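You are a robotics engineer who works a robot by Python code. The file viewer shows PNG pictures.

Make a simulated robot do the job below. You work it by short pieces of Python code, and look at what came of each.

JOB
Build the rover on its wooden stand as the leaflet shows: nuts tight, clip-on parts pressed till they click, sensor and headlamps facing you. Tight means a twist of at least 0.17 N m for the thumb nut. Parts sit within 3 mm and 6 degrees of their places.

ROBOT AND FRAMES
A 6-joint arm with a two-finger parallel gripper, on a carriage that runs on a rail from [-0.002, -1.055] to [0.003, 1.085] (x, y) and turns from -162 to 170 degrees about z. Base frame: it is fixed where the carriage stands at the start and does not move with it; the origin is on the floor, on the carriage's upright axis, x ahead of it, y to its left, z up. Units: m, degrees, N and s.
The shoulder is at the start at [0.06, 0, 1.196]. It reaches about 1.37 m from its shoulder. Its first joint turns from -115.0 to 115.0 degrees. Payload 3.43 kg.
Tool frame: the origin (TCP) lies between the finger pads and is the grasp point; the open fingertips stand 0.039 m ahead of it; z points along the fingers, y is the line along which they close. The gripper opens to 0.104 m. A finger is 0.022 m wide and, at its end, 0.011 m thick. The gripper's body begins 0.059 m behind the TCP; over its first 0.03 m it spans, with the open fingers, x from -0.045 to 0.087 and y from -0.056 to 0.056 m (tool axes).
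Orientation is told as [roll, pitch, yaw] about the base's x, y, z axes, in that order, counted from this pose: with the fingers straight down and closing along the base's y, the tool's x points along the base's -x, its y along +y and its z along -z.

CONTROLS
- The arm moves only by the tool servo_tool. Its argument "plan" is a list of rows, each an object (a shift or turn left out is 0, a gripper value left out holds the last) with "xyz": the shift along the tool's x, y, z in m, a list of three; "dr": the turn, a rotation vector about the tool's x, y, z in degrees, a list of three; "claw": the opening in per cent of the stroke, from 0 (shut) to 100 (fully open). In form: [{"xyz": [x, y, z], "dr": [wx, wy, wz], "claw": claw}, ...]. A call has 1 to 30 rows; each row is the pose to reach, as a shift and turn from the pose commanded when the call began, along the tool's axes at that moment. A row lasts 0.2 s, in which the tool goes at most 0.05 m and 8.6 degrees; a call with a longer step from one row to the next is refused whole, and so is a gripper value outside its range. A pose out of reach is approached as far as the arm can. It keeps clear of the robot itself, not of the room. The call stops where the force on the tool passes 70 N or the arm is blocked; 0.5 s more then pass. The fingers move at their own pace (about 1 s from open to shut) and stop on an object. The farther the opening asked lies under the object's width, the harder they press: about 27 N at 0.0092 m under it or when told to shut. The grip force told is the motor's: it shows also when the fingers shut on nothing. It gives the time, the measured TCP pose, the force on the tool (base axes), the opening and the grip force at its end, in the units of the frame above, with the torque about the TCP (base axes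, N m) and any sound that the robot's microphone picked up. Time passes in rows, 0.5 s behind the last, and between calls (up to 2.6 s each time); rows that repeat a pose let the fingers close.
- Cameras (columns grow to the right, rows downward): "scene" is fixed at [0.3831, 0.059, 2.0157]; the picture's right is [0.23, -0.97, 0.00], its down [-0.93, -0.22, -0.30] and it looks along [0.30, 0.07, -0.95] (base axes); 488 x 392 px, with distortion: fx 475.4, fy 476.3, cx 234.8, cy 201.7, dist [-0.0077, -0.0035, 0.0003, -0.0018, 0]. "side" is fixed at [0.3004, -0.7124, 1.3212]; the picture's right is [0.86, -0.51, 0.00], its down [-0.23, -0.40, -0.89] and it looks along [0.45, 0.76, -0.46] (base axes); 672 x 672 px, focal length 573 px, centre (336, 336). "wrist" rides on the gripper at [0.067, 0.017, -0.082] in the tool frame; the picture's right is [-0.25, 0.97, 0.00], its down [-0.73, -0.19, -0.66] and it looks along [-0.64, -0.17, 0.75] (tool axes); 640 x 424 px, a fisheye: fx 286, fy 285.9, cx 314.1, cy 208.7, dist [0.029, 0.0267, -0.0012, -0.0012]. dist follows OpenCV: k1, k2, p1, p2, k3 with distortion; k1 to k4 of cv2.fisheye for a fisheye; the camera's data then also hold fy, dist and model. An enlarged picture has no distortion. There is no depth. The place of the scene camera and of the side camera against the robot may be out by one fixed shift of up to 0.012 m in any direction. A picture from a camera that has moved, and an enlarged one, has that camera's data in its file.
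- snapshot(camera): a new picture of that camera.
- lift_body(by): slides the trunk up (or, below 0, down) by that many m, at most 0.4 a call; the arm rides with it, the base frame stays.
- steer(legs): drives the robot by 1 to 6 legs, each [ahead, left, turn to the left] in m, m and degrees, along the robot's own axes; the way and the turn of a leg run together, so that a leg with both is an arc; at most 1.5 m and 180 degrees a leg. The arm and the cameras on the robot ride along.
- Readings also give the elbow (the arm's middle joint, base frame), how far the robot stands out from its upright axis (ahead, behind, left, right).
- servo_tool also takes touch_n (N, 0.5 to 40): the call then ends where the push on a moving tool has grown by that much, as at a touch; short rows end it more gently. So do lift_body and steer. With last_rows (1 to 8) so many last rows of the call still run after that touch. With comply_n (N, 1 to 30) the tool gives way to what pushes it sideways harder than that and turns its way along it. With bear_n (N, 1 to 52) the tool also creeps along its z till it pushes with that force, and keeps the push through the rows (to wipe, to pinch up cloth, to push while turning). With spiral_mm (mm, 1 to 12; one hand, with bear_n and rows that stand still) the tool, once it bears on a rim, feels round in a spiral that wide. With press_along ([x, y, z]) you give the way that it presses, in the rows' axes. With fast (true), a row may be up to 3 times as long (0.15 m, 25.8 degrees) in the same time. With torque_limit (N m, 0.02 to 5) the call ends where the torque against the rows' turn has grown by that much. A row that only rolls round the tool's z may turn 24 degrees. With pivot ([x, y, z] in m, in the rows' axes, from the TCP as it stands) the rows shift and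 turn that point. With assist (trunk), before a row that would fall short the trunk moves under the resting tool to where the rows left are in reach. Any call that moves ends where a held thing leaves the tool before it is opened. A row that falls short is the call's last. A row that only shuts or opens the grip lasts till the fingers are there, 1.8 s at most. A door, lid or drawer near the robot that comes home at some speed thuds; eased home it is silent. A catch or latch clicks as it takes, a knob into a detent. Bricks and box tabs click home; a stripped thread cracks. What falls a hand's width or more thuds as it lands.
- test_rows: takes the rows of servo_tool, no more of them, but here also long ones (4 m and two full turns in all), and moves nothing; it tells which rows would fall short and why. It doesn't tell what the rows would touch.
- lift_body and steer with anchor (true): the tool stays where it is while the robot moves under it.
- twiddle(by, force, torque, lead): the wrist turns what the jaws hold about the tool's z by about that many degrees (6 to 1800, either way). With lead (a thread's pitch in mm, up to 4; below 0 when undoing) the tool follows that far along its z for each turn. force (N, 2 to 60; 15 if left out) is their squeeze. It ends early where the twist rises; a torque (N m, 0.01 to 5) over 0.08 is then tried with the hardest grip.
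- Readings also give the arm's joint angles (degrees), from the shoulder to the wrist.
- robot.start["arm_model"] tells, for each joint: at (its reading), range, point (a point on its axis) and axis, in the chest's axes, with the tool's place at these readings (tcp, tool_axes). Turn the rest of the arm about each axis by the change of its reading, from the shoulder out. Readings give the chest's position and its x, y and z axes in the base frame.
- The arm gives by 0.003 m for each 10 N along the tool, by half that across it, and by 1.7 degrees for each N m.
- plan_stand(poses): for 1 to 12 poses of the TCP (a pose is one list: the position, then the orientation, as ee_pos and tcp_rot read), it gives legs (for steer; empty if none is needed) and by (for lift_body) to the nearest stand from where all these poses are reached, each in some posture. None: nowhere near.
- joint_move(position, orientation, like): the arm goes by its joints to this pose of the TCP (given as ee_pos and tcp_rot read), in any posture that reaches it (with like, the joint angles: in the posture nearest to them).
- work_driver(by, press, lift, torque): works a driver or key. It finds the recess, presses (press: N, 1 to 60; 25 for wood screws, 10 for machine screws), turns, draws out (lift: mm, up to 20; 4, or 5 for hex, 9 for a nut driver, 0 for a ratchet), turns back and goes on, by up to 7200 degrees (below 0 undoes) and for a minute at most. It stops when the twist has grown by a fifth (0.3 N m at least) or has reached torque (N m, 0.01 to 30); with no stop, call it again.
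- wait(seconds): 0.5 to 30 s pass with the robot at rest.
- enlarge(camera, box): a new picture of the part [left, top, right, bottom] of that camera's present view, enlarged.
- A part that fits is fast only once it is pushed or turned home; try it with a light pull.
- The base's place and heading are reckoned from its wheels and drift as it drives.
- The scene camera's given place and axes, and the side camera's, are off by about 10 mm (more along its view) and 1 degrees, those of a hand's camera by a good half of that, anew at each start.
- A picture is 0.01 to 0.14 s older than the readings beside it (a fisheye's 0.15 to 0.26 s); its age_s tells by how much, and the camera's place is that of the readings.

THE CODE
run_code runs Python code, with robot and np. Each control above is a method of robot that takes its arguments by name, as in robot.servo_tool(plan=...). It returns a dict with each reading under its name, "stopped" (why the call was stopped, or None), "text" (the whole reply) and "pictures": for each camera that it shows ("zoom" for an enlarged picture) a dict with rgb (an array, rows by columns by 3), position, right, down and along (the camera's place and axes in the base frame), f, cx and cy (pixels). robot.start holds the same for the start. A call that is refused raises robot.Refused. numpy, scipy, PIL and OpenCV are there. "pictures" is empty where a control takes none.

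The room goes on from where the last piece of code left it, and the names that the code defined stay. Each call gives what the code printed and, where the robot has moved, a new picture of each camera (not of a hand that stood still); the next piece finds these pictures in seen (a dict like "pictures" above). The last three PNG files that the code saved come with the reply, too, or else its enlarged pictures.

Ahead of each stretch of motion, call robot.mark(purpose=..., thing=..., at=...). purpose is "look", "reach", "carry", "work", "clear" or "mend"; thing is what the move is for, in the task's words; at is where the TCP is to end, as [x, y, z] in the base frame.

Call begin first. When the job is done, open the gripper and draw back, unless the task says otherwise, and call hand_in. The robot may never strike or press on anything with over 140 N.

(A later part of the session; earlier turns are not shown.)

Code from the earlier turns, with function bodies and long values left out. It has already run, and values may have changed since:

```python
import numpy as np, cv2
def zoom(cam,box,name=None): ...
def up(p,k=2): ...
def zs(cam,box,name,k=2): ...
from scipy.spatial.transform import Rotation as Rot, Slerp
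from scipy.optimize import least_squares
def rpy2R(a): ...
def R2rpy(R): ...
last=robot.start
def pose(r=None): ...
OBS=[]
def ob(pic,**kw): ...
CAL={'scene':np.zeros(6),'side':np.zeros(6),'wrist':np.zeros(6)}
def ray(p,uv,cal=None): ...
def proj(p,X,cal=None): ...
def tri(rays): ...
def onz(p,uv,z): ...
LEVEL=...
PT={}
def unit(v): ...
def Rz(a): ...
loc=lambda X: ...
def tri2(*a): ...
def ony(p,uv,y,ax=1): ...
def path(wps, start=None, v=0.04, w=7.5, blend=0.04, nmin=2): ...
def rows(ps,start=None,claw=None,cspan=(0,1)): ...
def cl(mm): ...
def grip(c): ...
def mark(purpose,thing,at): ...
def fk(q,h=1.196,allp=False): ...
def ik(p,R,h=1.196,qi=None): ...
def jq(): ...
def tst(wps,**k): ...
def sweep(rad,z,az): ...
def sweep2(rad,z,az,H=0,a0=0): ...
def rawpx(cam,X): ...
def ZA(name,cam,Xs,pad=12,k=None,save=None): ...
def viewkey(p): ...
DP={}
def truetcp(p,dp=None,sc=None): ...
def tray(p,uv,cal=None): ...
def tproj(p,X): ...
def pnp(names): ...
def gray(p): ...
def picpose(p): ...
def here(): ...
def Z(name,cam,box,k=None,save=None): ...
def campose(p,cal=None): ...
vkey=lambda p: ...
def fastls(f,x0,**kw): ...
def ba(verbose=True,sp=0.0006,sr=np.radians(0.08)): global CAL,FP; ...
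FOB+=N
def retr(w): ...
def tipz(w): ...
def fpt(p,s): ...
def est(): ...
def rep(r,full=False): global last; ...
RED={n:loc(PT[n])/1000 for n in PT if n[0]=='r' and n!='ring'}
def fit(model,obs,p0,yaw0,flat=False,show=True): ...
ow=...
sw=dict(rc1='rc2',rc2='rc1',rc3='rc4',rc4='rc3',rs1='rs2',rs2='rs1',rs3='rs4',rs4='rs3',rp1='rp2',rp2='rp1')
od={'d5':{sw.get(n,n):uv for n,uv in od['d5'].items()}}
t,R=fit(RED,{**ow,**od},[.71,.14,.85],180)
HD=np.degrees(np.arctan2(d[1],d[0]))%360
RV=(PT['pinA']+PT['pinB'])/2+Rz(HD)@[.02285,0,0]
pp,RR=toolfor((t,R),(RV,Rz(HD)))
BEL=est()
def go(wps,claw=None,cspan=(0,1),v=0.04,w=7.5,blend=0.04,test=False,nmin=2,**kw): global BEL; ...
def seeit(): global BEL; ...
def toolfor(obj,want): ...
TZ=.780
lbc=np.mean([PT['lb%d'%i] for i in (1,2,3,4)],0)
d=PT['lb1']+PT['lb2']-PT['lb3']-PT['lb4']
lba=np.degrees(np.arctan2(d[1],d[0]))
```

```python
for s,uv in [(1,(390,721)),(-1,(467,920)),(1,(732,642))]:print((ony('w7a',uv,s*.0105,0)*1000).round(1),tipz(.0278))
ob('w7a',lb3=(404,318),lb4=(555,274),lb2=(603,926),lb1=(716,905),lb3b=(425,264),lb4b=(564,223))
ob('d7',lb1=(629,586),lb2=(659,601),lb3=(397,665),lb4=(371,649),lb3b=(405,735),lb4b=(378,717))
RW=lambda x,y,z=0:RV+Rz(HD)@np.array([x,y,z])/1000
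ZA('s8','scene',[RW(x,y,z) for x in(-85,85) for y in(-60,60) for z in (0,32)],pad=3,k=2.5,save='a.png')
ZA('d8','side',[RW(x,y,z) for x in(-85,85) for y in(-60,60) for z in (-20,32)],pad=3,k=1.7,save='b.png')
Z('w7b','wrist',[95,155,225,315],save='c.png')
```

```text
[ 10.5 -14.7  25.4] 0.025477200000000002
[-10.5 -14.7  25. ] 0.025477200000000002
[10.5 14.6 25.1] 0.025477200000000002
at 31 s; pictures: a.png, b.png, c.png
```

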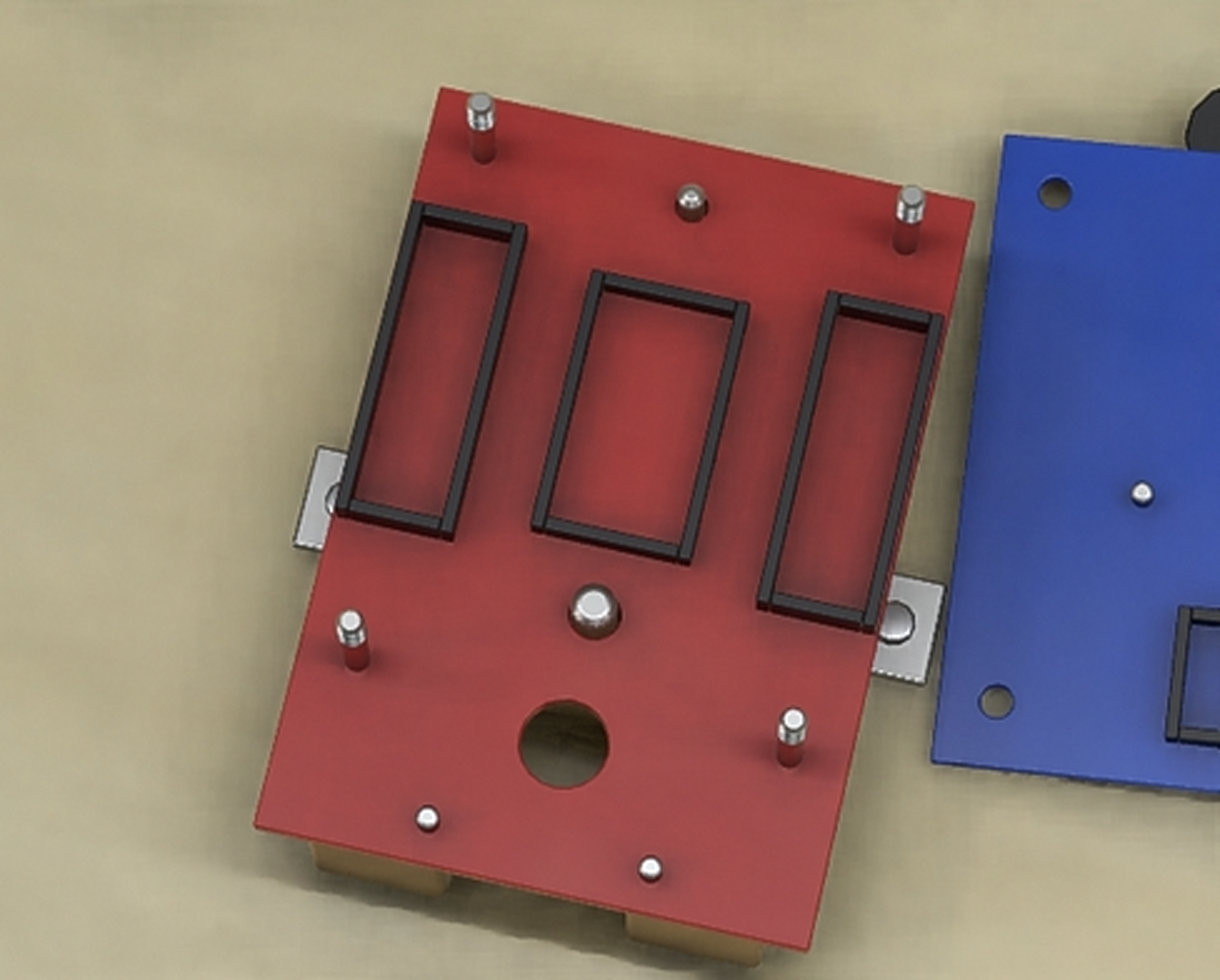

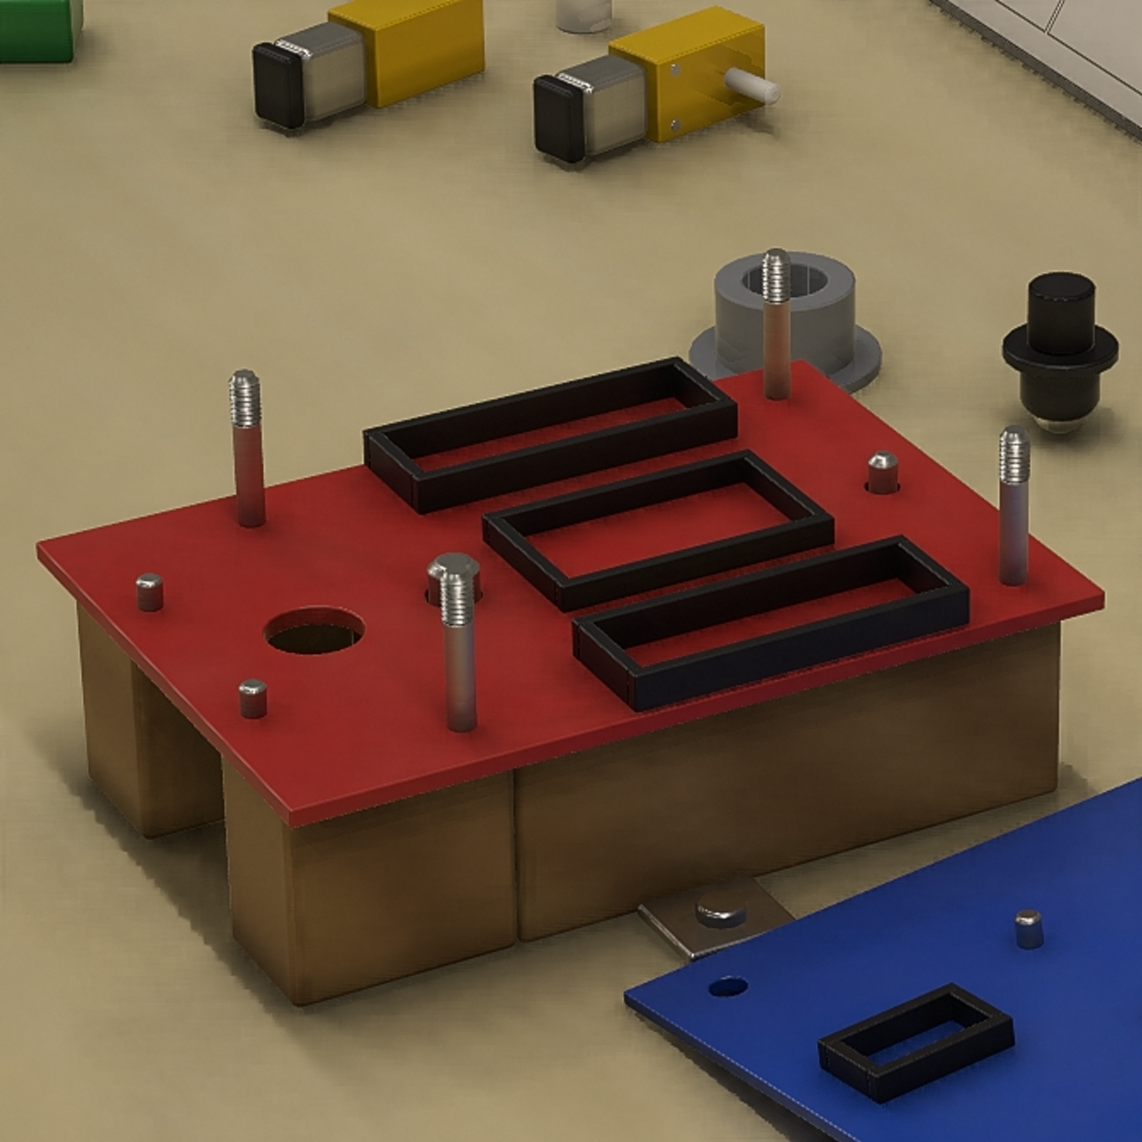

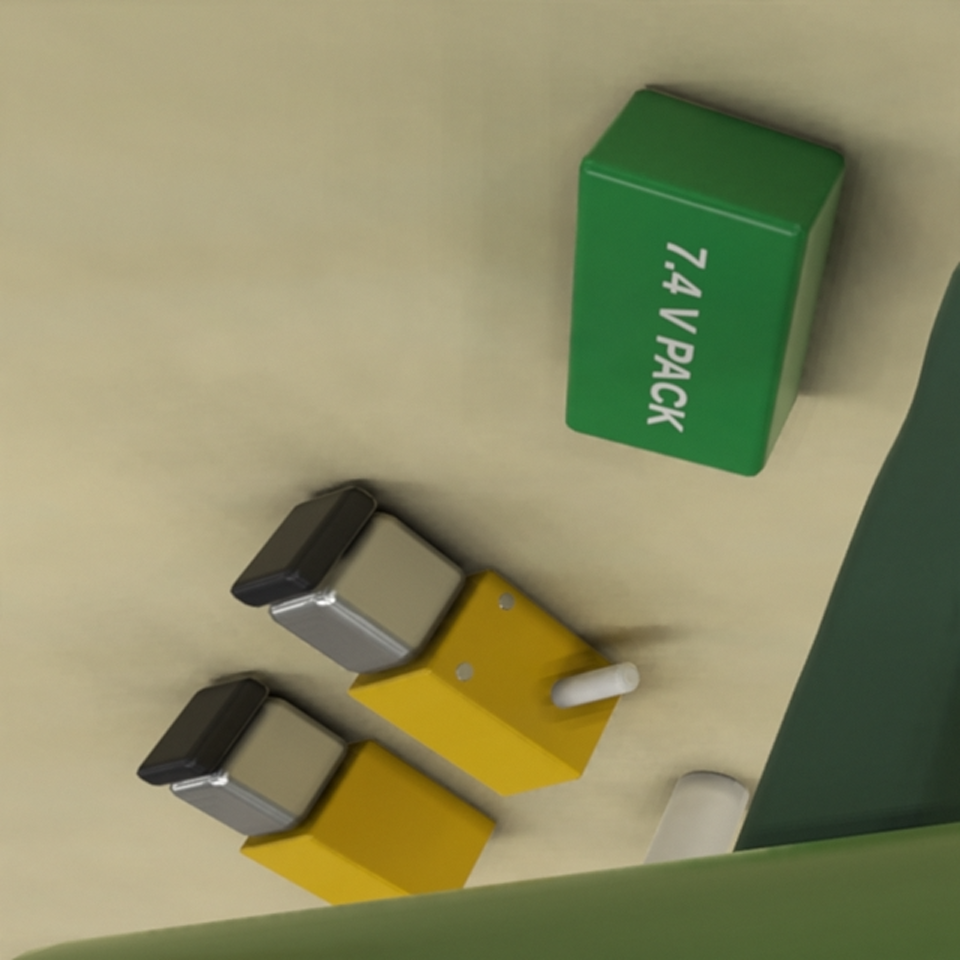

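```python
FOB+=[('w7a',(1,-1,1),(390,721)),('w7a',(-1,-1,1),(467,920)),('w7a',(1,1,1),(732,642))]
ob('s8',Rc1=(809,948),Rc2=(254,826),Rc3=(441,86),Rc4=(975,202),Rs1=(793,719),Rs2=(350,622),Rs3=(480,104),Rs4=(911,196),Rp1=(650,867),Rp2=(427,817),Rh1=(563,743),pinA=(593,604),pinB=(691,196))
ob('d8',Rc1=(293,812),Rc2=(36,542),Rc3=(803,361),Rc4=(1105,594),Rs1=(456,570),Rs2=(243,373),Rs3=(776,252),Rs4=(1014,429),Rp1=(252,683),Rp2=(148,577),Rh1=(314,630),pinB=(883,455))
ob('sE',mA2=(254,573),mA1=(356,570),mA3=(258,391),mA4=(355,386),mB2=(616,383),mB1=(716,380),mB3=(623,202),mB4=(720,199),mAs=(179,479),mBs=(818,281))
ob('dB',mA2=(92,213),mA1=(131,228),mA3=(187,180),mA4=(227,195),mB2=(334,242),mB1=(374,258),mB3=(427,208),mB4=(469,224),mBs=(475,283))
ob('w7b',mA1=(349,689),mA2=(429,670),mA3=(582,777),mA4=(507,796),mB1=(240,850),mB2=(310,833),mAs=(631,677),ba1=(802,232),ba2=(762,477),ba3=(565,428),ba4=(580,165))
ob('sD',ba1=(677,617),ba2=(880,419),ba3=(982,513),ba4=(779,706));ob('dA',ba1=(526,260),ba2=(740,260),ba3=(731,303),ba4=(512,303))
LEVEL+=[['Rc1','Rc2','Rc3','Rc4','Rh1'],['lb1','lb2','lb3','lb4'],['mA1','mA2','mA3','mA4','mB1','mB2','mB3','mB4'],['ba1','ba2','ba3','ba4']]
ba();seeit()
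def rect(ns):
    P=np.array([PT[n] for n in ns]);a=(P[1]+P[2]-P[0]-P[3])/2;b=(P[2]+P[3]-P[0]-P[1])/2
    return P.mean(0),np.degrees(np.arctan2(a[1],a[0])).round(2),np.degrees(np.arctan2(b[1],b[0])).round(2),(np.linalg.norm(a)*1000).round(1),(np.linalg.norm(b)*1000).round(1)
for ns in (['lb3','lb2','lb1','lb4'],['ba1','ba2','ba3','ba4'],['mA1','mA4','mA3','mA2'],['mB1','mB4','mB3','mB2'],['Rc4','Rc1','Rc2','Rc3']):print(ns,rect(ns))
print(PT['lb3b'],PT['lb4b'],PT['mAs'],PT['mBs'],BEL[0])
def updRV():
    global RV,HD
    ns=[n for n in RED if 'R'+n[1:] in PT]
    def f(x):return np.concatenate([x[:3]+Rz(x[3])@RED[n]-PT['R'+n[1:]] for n in ns])
    s=least_squares(f,np.r_[RV,HD]);RV=s.x[:3];HD=s.x[3];print('rover',RV,HD,np.abs(s.fun).max())
updRV()
```

```text
cost 80.9 724 FP [ 10.5017  38.8345   0.8849 -30.3782] {0: array([-0.35,  0.99, -0.11]), 1: array([0., 0., 0.])}
scene [-4.4  9.   0.6] [ 0.08  0.74 -0.61] sd [2.5 2.2 1.6] [0.09 0.12 0.08]
side [-10.    9.1  -4.2] [ 0.74 -0.84  0.03] sd [1.7 1.6 1.1] [0.05 0.06 0.08]
wrist [-1.9  1.8 -5.2] [0.45 0.45 0.01] sd [0.2 0.2 0.5] [0.06 0.08 0.1 ]
res dA ba3 [-5.4 -1.1] 1.34
fing [('f2', (3, 5)), ('d1', (7, -1)), ('f3', (7, -4))]
[[ 0.57 -6.18  0.42 -0.01  0.19 -1.17]
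 [ 0.06 -0.23  0.46 -0.01  0.01  0.26]
 [-0.49  0.27  0.05  0.    0.01 -0.06]
 [ 0.37  0.09 -0.57 -0.01  0.03  0.02]
 [ 0.1  -0.25 -0.79  0.01 -0.01 -0.08]
 [-0.   -0.    0.    0.    0.    0.  ]]
['lb3', 'lb2', 'lb1', 'lb4'] (array([0.7027, 0.6608, 0.7976]), np.float64(9.18), np.float64(99.18), np.float64(67.4), np.float64(13.3))
['ba1', 'ba2', 'ba3', 'ba4'] (array([0.7499, 0.5639, 0.798 ]), np.float64(-28.23), np.float64(-118.17), np.float64(51.0), np.float64(27.1))
['mA1', 'mA4', 'mA3', 'mA2'] (array([0.8366, 0.4882, 0.8018]), np.float64(15.82), np.float64(105.39), np.float64(36.7), np.float64(18.1))
['mB1', 'mB4', 'mB3', 'mB2'] (array([0.8879, 0.4333, 0.8018]), np.float64(14.19), np.float64(104.4), np.float64(36.8), np.float64(18.2))
['Rc4', 'Rc1', 'Rc2', 'Rc3'] (array([0.7078, 0.1433, 0.8283]), np.float64(179.79), np.float64(89.87), np.float64(169.7), np.float64(119.8))
[0.6704 0.6489 0.7802] [0.6682 0.6625 0.7804] [0.8353 0.5147 0.7919] [0.8997 0.4094 0.7924] [0.7029 0.6621 0.8489]
rover [0.7078 0.1434 0.8285] 179.81306786888462 0.00047611521848156535
at 31 s; pictures: none, as the robot has not moved
```

```python
TZ=.7803
lbc,lba,*_=rect(['lb3','lb2','lb1','lb4'])
gp=np.array([lbc[0],lbc[1],TZ+tipz(.0278)+.0025])
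mark('reach','headlamp bar',gp)
go([(gp,[0,0,lba])],v=.015)
grip(0)
if .009<last['grip_width']<.016:
    dz=gp[2]-TZ
    tg=RW(76.5,0,0)+[0,0,dz]
    mark('carry','headlamp bar',tg)
    go([(gp+[0,-.01,.10],None),(tg+[0,.0,.055],[0,0,HD-90]),(tg+[0,0,.012],None)],blend=.03)
    Z('w9a','wrist',[130,0,440,270],k=2,save='a.png')
    ZA('d9','side',[RW(x,y,z) for x in(30,90) for y in(-60,60) for z in (0,45)],pad=3,save='b.png')
```

```text
t 32.6 p [0.7028, 0.6607, 0.8081] [0.0, 0.3, 9.2] F [-0.1, -0.7, 0.7] T [0.0, -0.03, -0.02] w 0.0278 0.1 q6 35.0 
t 33.4 p [0.7028, 0.6606, 0.8085] [0.0, 0.3, 9.2] F [0.0, -0.4, 0.6] T [-0.02, 0.0, -0.01] w 0.014 26.8 q6 35.0 ['mean force: [-0.1, 0.06, 0.04]']
t 37.5 p [0.6327, 0.1419, 0.8689] [0.2, 0.0, 90.0] F [-0.4, -0.8, -0.4] T [0.01, -0.02, 0.03] w 0.014 26.7 q6 -78.7
at 37 s; pictures: scene, wrist, side, a.png, b.png
```

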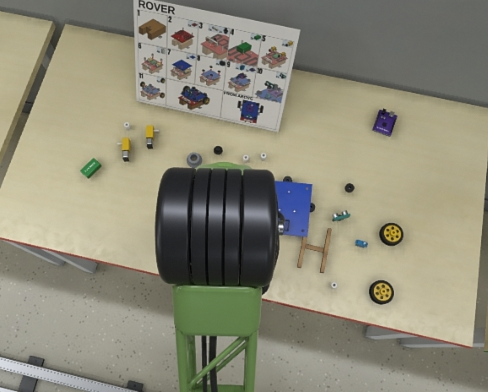

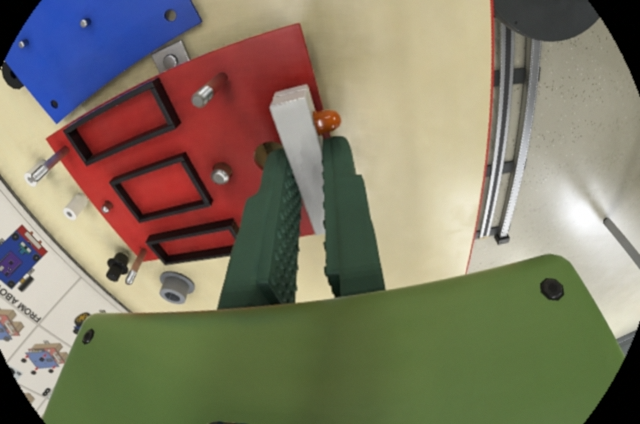

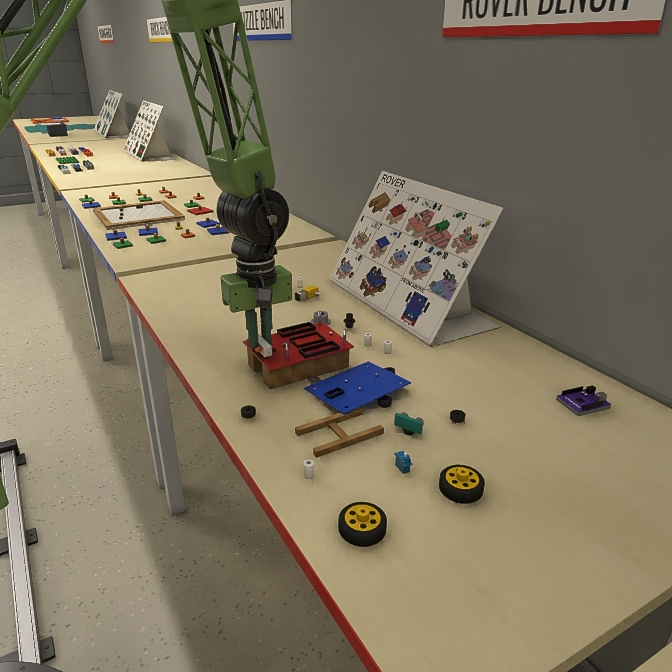

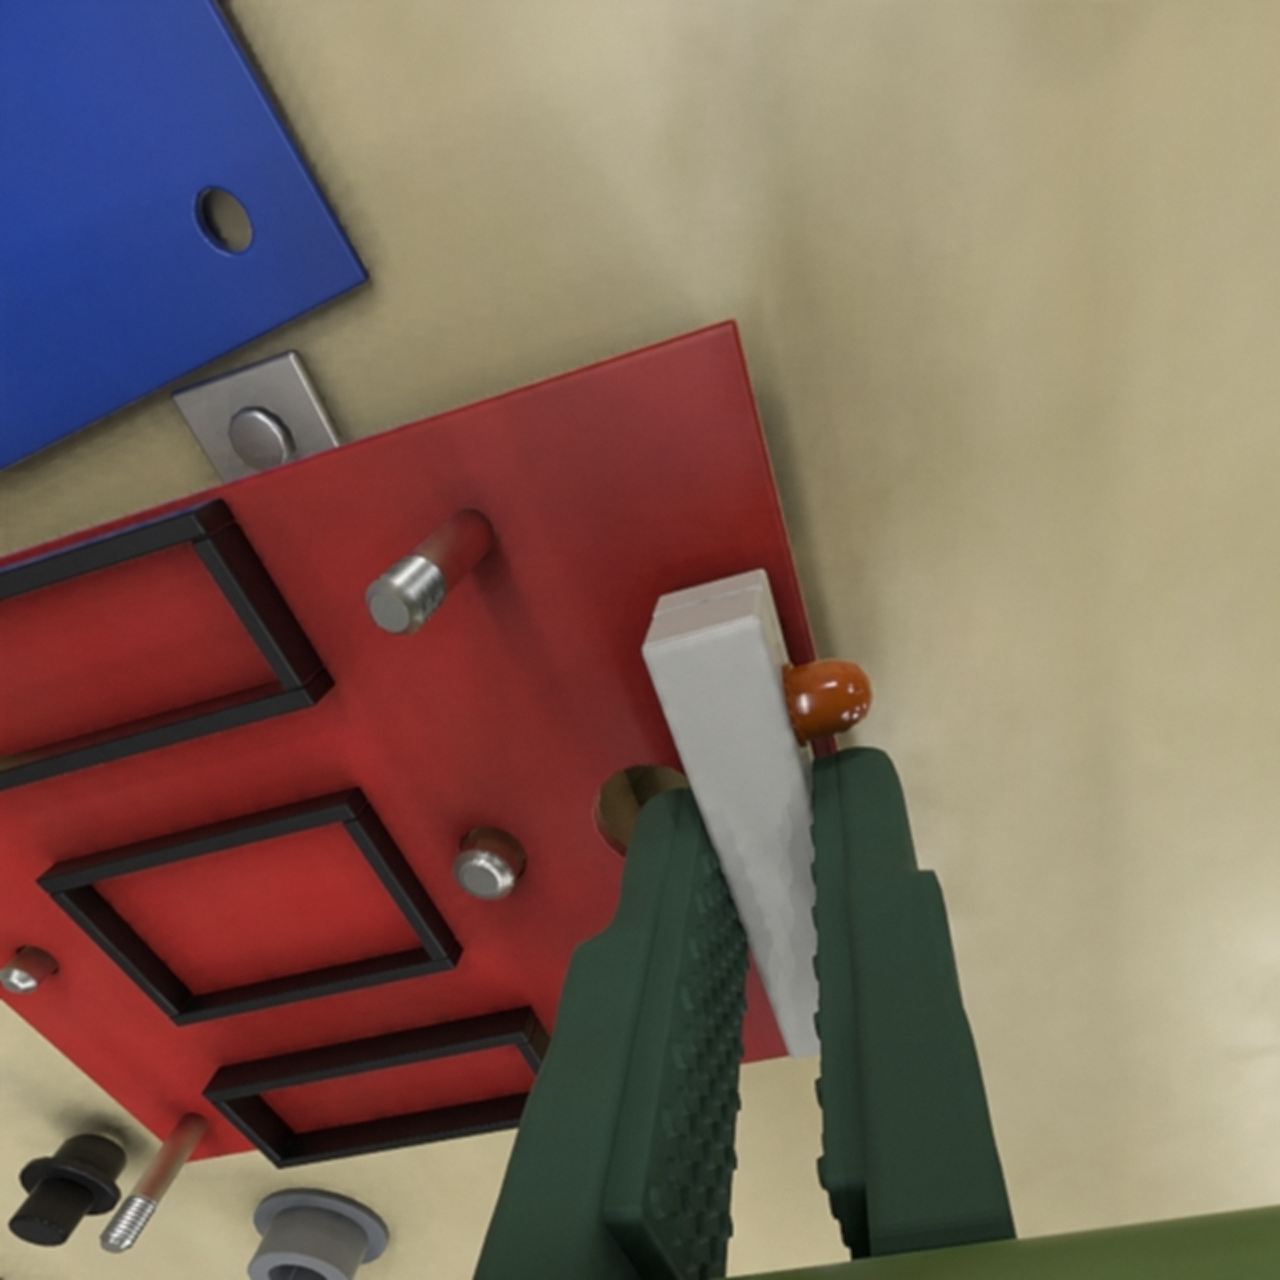

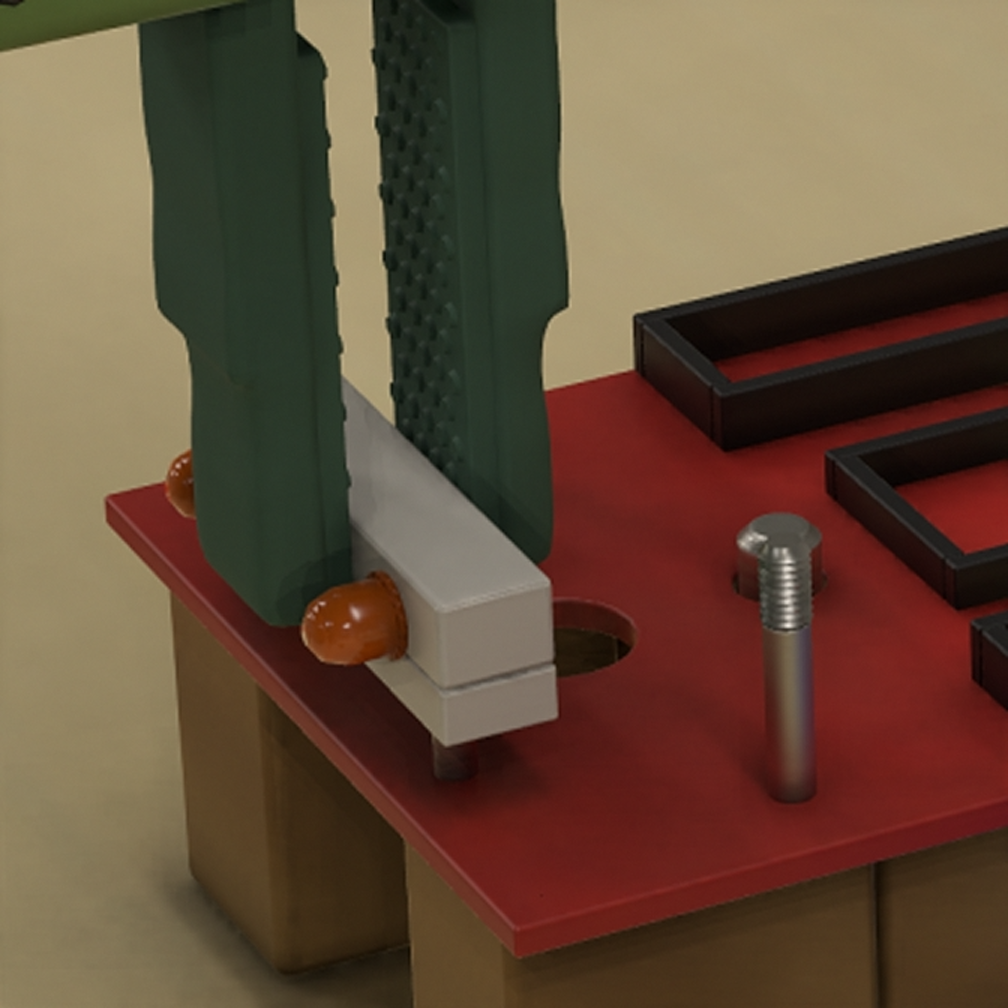

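```python
ob('w9a',Rc1=(736,320),Rs1=(389,613),pinA=(484,879),pinB=(14,981),Rs3=(117,1242),bh4=(224,220),bc4=(368,279),scrR=(260,440),cas=(38,1227))
def upd(pic,full=True):
    ba(verbose=False);seeit();updRV()
    print('dp',(DP[vkey(pic)]*[1000,1000,1000,57.3,57.3,57.3]).round(2),'cal',(CAL['wrist']*[1000,1000,1000,57.3,57.3,57.3]).round(2),[(n,(proj(p,PT[n])-uv).round().tolist()) for p,n,uv in OBS if vkey(p)==vkey(pic) and n in PT and np.linalg.norm(proj(p,PT[n])-uv)>3.5])
upd('w9a')
def boxm(a,b,z0,z1):
    return {zz+f+l:np.array([sx*a,sy*b,z])/1000 for zz,z in(('t',z1),('b',z0)) for f,sx in(('F',1),('B',-1)) for l,sy in(('L',1),('R',-1))}
BAR=boxm(6.75,33.8,0,17.3)
RL=lambda X:((np.asarray(X)-RV)@Rz(HD)*1000).round(2)
ow={'w9a':dict(tBL=(642,650),tFL=(759,615),bBL=(660,595),bFL=(765,569),tBR=(791,1057))};od={'d9':dict(tFL=(439,614),tBL=(552,582),bFL=(447,746),bBL=(557,717))}
t,R=fit(BAR,ow,RW(76,0,12),180,flat=True);print(RL(t))
t,R=fit(BAR,{**ow,**od},RW(76,0,12),180);print(RL(t),RL(BEL[0]),R2rpy(BEL[1]))
```

```text
rover [0.7077 0.1436 0.8284] 179.8063190268557 0.00048677420101939095
dp [ 0.23 -0.43  0.48  0.03 -0.04 -0.  ] cal [-1.78  1.92 -5.19  0.48  0.43  0.02] []
fit [  0.6323   0.1416   0.8403 179.7059] rms 1.3 []
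[75.37  2.26 11.9 ]
fit [  0.6325   0.1421   0.8393 179.7855  -0.6978   0.1874] rms 1.7 []
[75.16  1.75 10.9 ] [75.31  1.85 40.27] [ 0.0788 -0.0108 89.9322]
at 37 s; pictures: none, as the robot has not moved
```

```python
pp=BEL[0]+Rz(HD)@np.array([76.5-75.3,-2.0,-11.6])/1000;RR=rpy2R([0,0,HD-90+.1])
mark('carry','headlamp bar',pp)
go([(pp+[0,0,.0085],RR)],v=.004)
go([(pp+[0,0,-.002],RR)],v=.003,touch_n=6)
print((est()[0]-pp)*1000)
```

```text
t 38.2 p [0.6308, 0.1445, 0.8656] [0.2, 0.0, 90.0] F [0.3, -0.6, -0.3] T [0.02, -0.01, 0.04] w 0.014 26.7 q6 -78.4 
t 39.6 p [0.632, 0.1432, 0.8632] [0.2, 0.0, 89.8] F [1.0, 0.0, -1.5] T [0.05, -0.09, -0.01] w 0.014 26.5 q6 -78.5 ["stopped in row 5: the force on the tool changed by as much as was asked; the commanded pose now lies on the row's line, as far along as the tool got"]
[ 0.7575 -0.2199  5.8206]
at 40 s; pictures: scene, wrist, side
```

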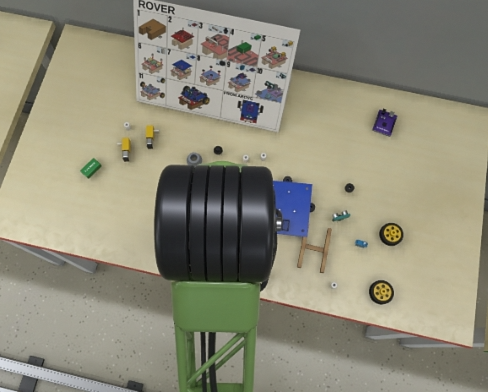

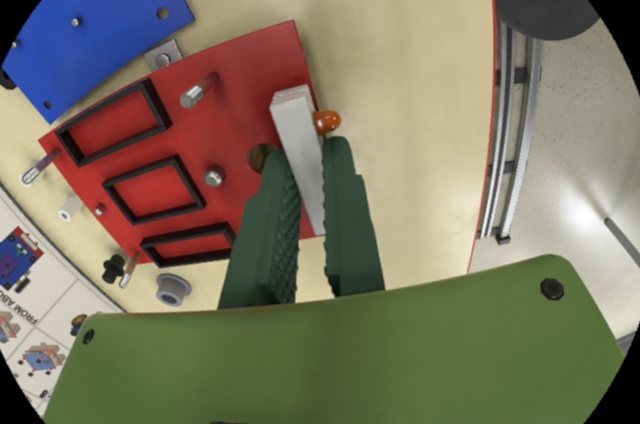

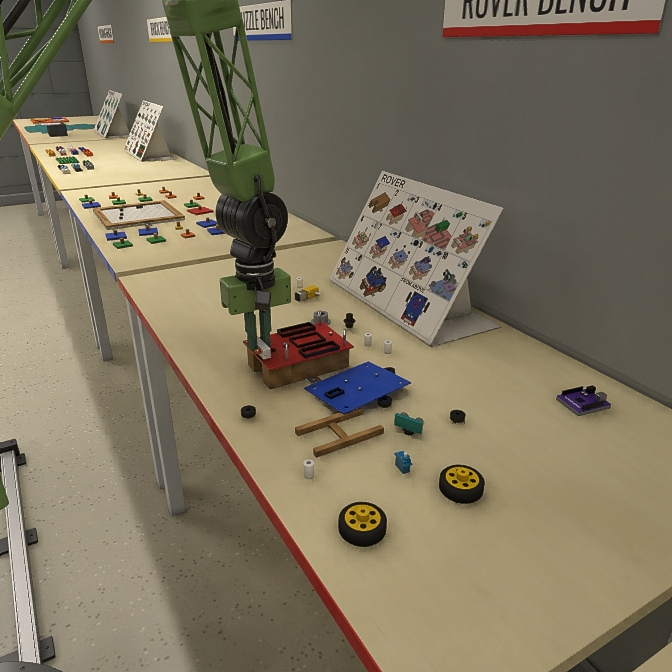

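```python
Z('w10a','wrist',[130,0,440,270],k=2,save='a.png')
ZA('d10','side',[RW(x,y,z) for x in(30,90) for y in(-60,60) for z in (0,45)],pad=3,save='b.png')
```

```text
at 40 s; pictures: a.png, b.png
```

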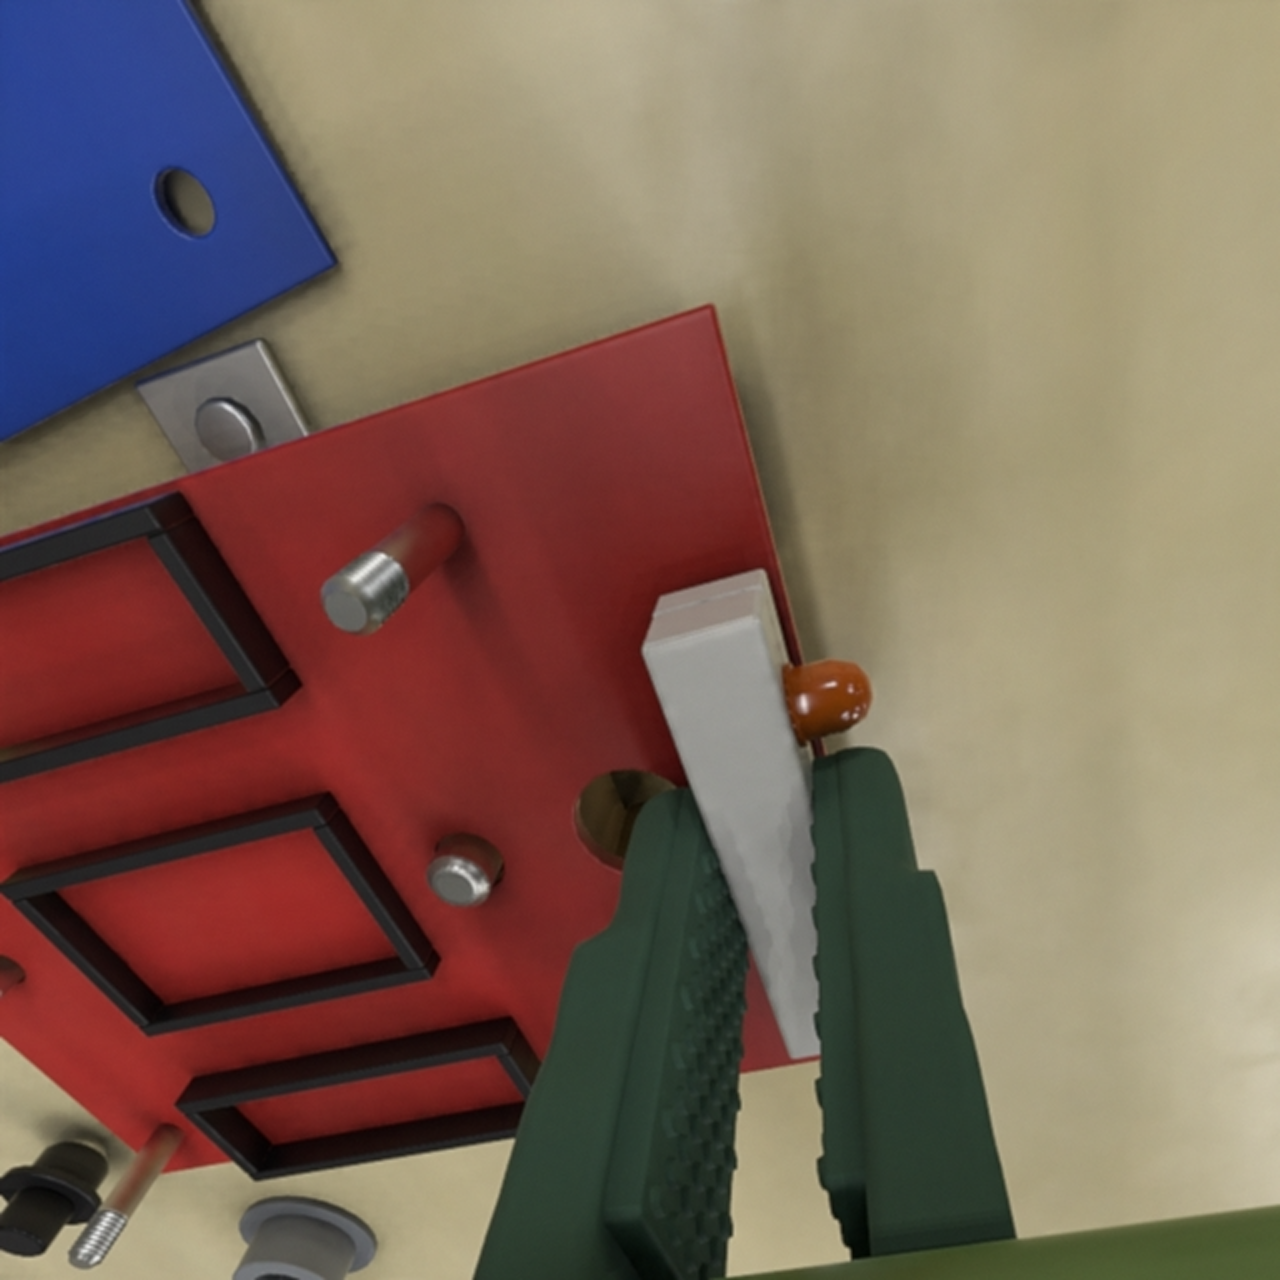

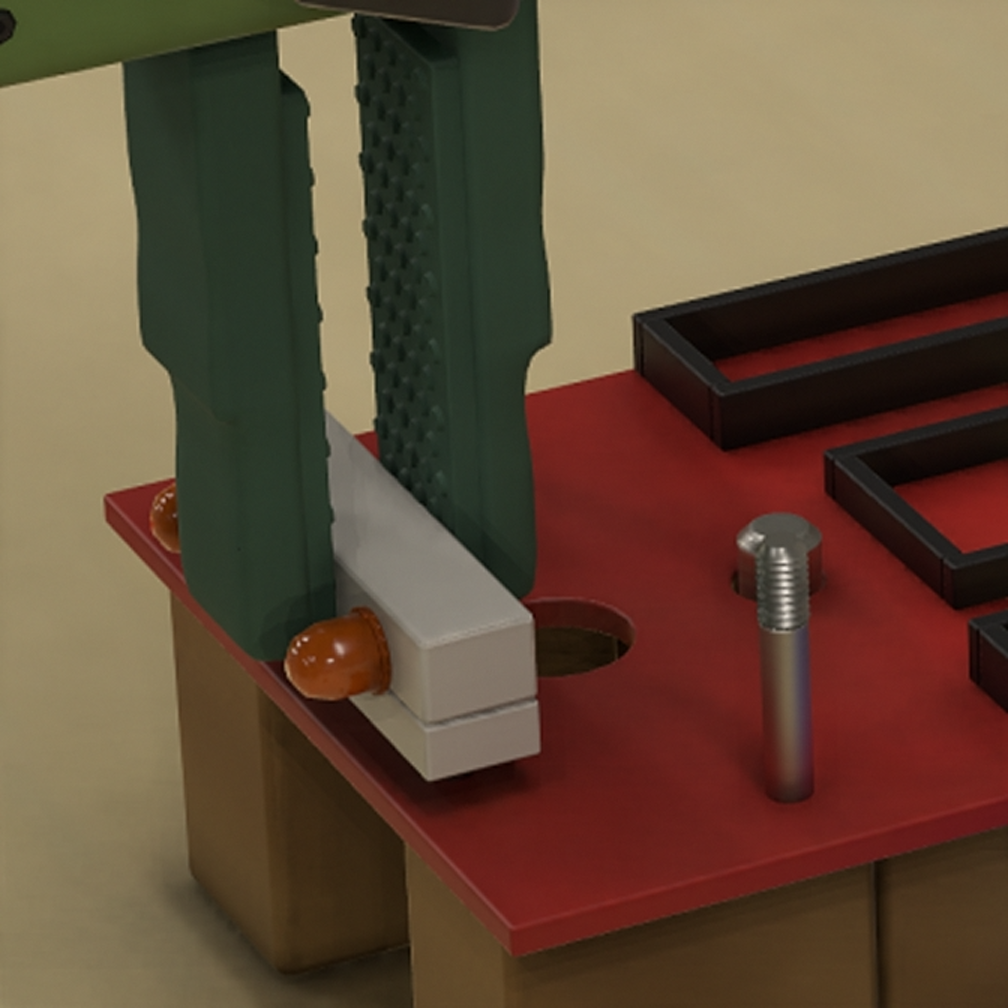

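```python
def locate(obs,pts=None,sp=.0008,sr=.1):
    # pose of the hand at this view from landmarks; sets BEL
    oo=[(p,(pts or {}).get(n,PT.get(n)),np.array(uv,float),n) for p,d in obs.items() for n,uv in d.items()]
    key=vkey(oo[0][0])
    def f(d):
        DP[key]=d;return np.concatenate([(proj(p,X)-uv)/1.5 for p,X,uv,n in oo]+[d[:3]/sp,d[3:]/np.radians(sr)])
    s=least_squares(f,np.zeros(6),x_scale=1e-3,loss='soft_l1',f_scale=2);DP[key]=s.x
    print('dp',(s.x*[1000,1000,1000,57.3,57.3,57.3]).round(2),[(o[3],(e*1.5).round().tolist()) for o,e in zip(oo,s.fun[:-6].reshape(-1,2)) if np.linalg.norm(e)>2.5])
    seeit()
locate({'w10a':dict(Rc1=(714,304),Rs1=(345,612),pinA=(454,887),Rs3=(85,1258),bh4=(185,202),bc4=(337,265),scrR=(226,429))})
od={'d10':dict(tFL=(422,650),tBL=(535,618),bFL=(430,781),bBL=(540,752))}
t,R=fit(BAR,{'w10a':ow['w9a']},RW(76,0,12),180,flat=True);print(RL(t))
t,R=fit(BAR,{'w10a':ow['w9a'],**od},RW(76,0,12),180);print(RL(t),RL(BEL[0]),R2rpy(BEL[1]))
```

```text
dp [-1.27  0.51  0.79  0.11 -0.06  0.14] [('scrR', [2.0, 3.0])]
fit [  0.6306   0.1439   0.8354 179.711 ] rms 1.2 []
[77.1  -0.03  6.96]
fit [  0.631    0.1445   0.8342 179.9655  -0.8796   0.3335] rms 2.0 []
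[76.71 -0.61  5.77] [77.02 -0.44 35.28] [ 0.0842 -0.1024 89.9478]
at 40 s; pictures: none, as the robot has not moved
```

```python
mark('work','headlamp bar',pp)
r=rep(robot.servo_tool(plan=[{}]*3,bear_n=25,spiral_mm=2),True)
print(RL(est()[0]))
ZA('d11','side',[RW(x,y,z) for x in(30,90) for y in(-60,60) for z in (0,45)],pad=3,k=1.2,save='b.png')
```

```text
time_s: 41.6
ee_pos: [0.6319, 0.1436, 0.8593]
tcp_rot: [0.2, 0.4, 89.7]
contact_force: [-0.4, -0.7, 0.8]
mean force: [0.03, -0.08, 7.49]
torque: [0.02, -0.01, 0.02]
grip_width: 0.014
grasp_force: 27.2
joint angles: [13.4, 37.5, 0.0, 131.5, -2.6, 11.3, -75.5]
elbow: [0.5016, 0.1199, 1.5139]
joints allow a turn about the tool's z of: [250.0, -100.0]
the tool went since the first touch: [0.0003, 0.0, -0.0008]
trunk travel left (down, up): [-0.611, 0.379]
robot x, y, heading: [-0.0006, -0.0034, 25.4]
stands out: [0.695, 0.672, 1.246, 1.219]
chest position: [0.0002, -0.0003, 0.9964]
chest axes: [[0.9049, 0.4256, 0.0], [-0.4256, 0.9049, 0.0], [0.0, 0.0, 1.0]]
heard: snap
stopped in row 3: it sank and bears again, or is held from two sides; the commanded pose is now the measured one
[75.63 -0.26 30.21]
at 42 s; pictures: scene, wrist, side, b.png
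```

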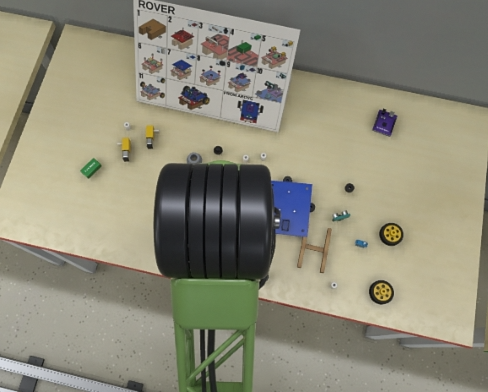

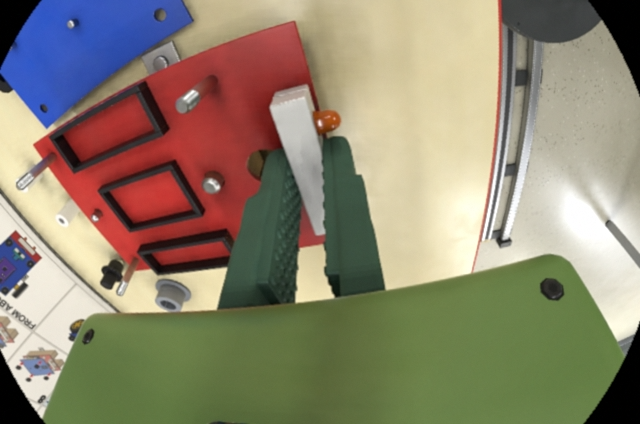

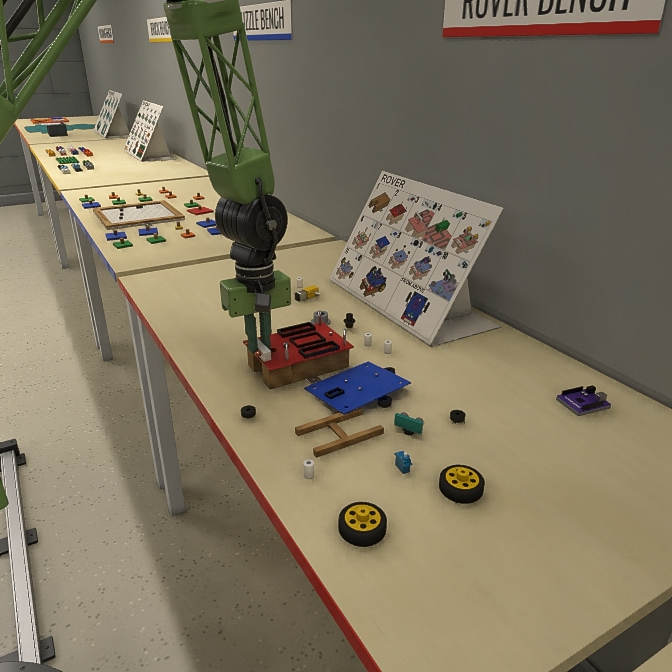

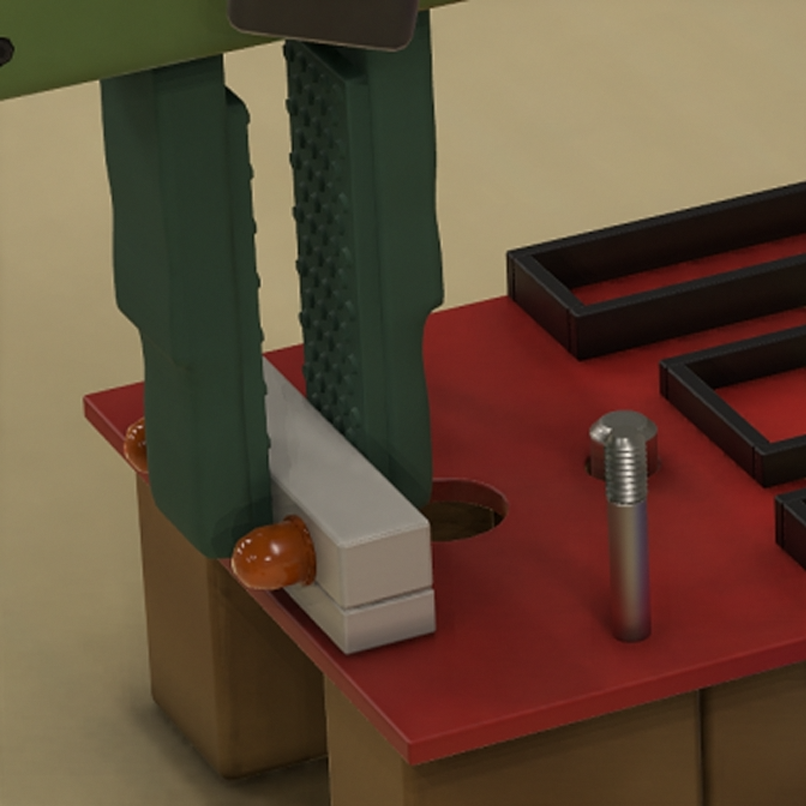

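```python
t,R=fit(BAR,{'d11':dict(tFL=(341,547),tBL=(431,522),bFL=(348,655),bBL=(436,633))},RW(76,0,0),180,flat=True);print(RL(t))
def zfit(pic,uv,X):
    # height at which the vertical through X meets the pixel's ray
    C,d=ray(pic,uv);return tri([(C,d),(np.array(X),np.array([0,0,1.]))])
for n,uv in dict(tFL=(341,547),tBL=(431,522),bFL=(348,655),bBL=(436,633)).items():
    X,e=zfit('d11',uv,RW(*(BAR[n]*1000+[76.5,0,0])));print(n,RL(X),round(e*1000,2))
print(PT['cas'])
for uv in [(696,450),(754,450),(674,503),(775,503),(689,545),(759,545),(722,578)]:
    C,d=ray('dB',uv);n=unit([d[0],d[1],0]);X=C+d*((PT['cas']-C)@n)/(d@n);print(uv,((X-PT['cas'])*1000).round(1),round((X[2]-TZ)*1000,1))
```

```text
fit [  0.6277   0.1361   0.8338 180.4429] rms 0.7 []
[80.01  7.78  5.33]
tFL [83.23 33.81 17.98] 0.02
tBL [69.66 33.84 18.35] 0.1
bFL [83.18 33.83  0.78] 0.08
bBL [69.7  33.82  0.61] 0.06
[0.8751 0.2332 0.8144]
(696, 450) [-6.5  4.   0.1] 34.2
(754, 450) [ 6.1 -3.8  0.4] 34.5
(674, 503) [-11.2   6.8 -14.9] 19.2
(775, 503) [ 10.8  -6.9 -14.4] 19.7
(689, 545) [ -7.7   4.7 -26.8] 7.3
(759, 545) [  7.6  -4.8 -26.5] 7.7
(722, 578) [ -0.3   0.2 -36.2] -2.0
at 42 s; pictures: none, as the robot has not moved
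```

```python
X,e=zfit('d11',(411,748),RW(85,60,0));print(RL(X),e)
seeit()
mark('clear','headlamp bar',BEL[0]+[0,0,.05])
grip(cl(26))
cs=PT['cas'].copy()
mark('reach','caster',[cs[0],cs[1],TZ+.048])
go([(BEL[0]+[0,0,.055],None),([cs[0]-.02,cs[1]-.007,.915],[0,0,0]),([cs[0],cs[1],TZ+.075],None)],blend=.025)
Z('w12a','wrist',[235,40,415,220],save='a.png')
ZA('d12','side',[RW(x,y,z) for x in(30,90) for y in(-60,60) for z in (0,45)],pad=3,k=1.2,save='b.png')
```

```text
[85.13 59.95 -0.56] 0.00013687287807106897
t 42.2 p [0.6318, 0.1437, 0.8593] [0.2, 0.4, 89.7] F [0.4, -0.9, 0.3] T [0.02, -0.01, 0.06] w 0.0262 0.1 q6 -75.5 ['mean force: [-0.04, -0.02, 0.15]']
t 46.1 p [0.8744, 0.2341, 0.8537] [-0.3, 0.1, 0.0] F [-0.4, 0.1, 0.4] T [0.02, 0.02, -0.01] w 0.0262 0.1 q6 14.5
at 46 s; pictures: scene, wrist, side, a.png, b.png
```

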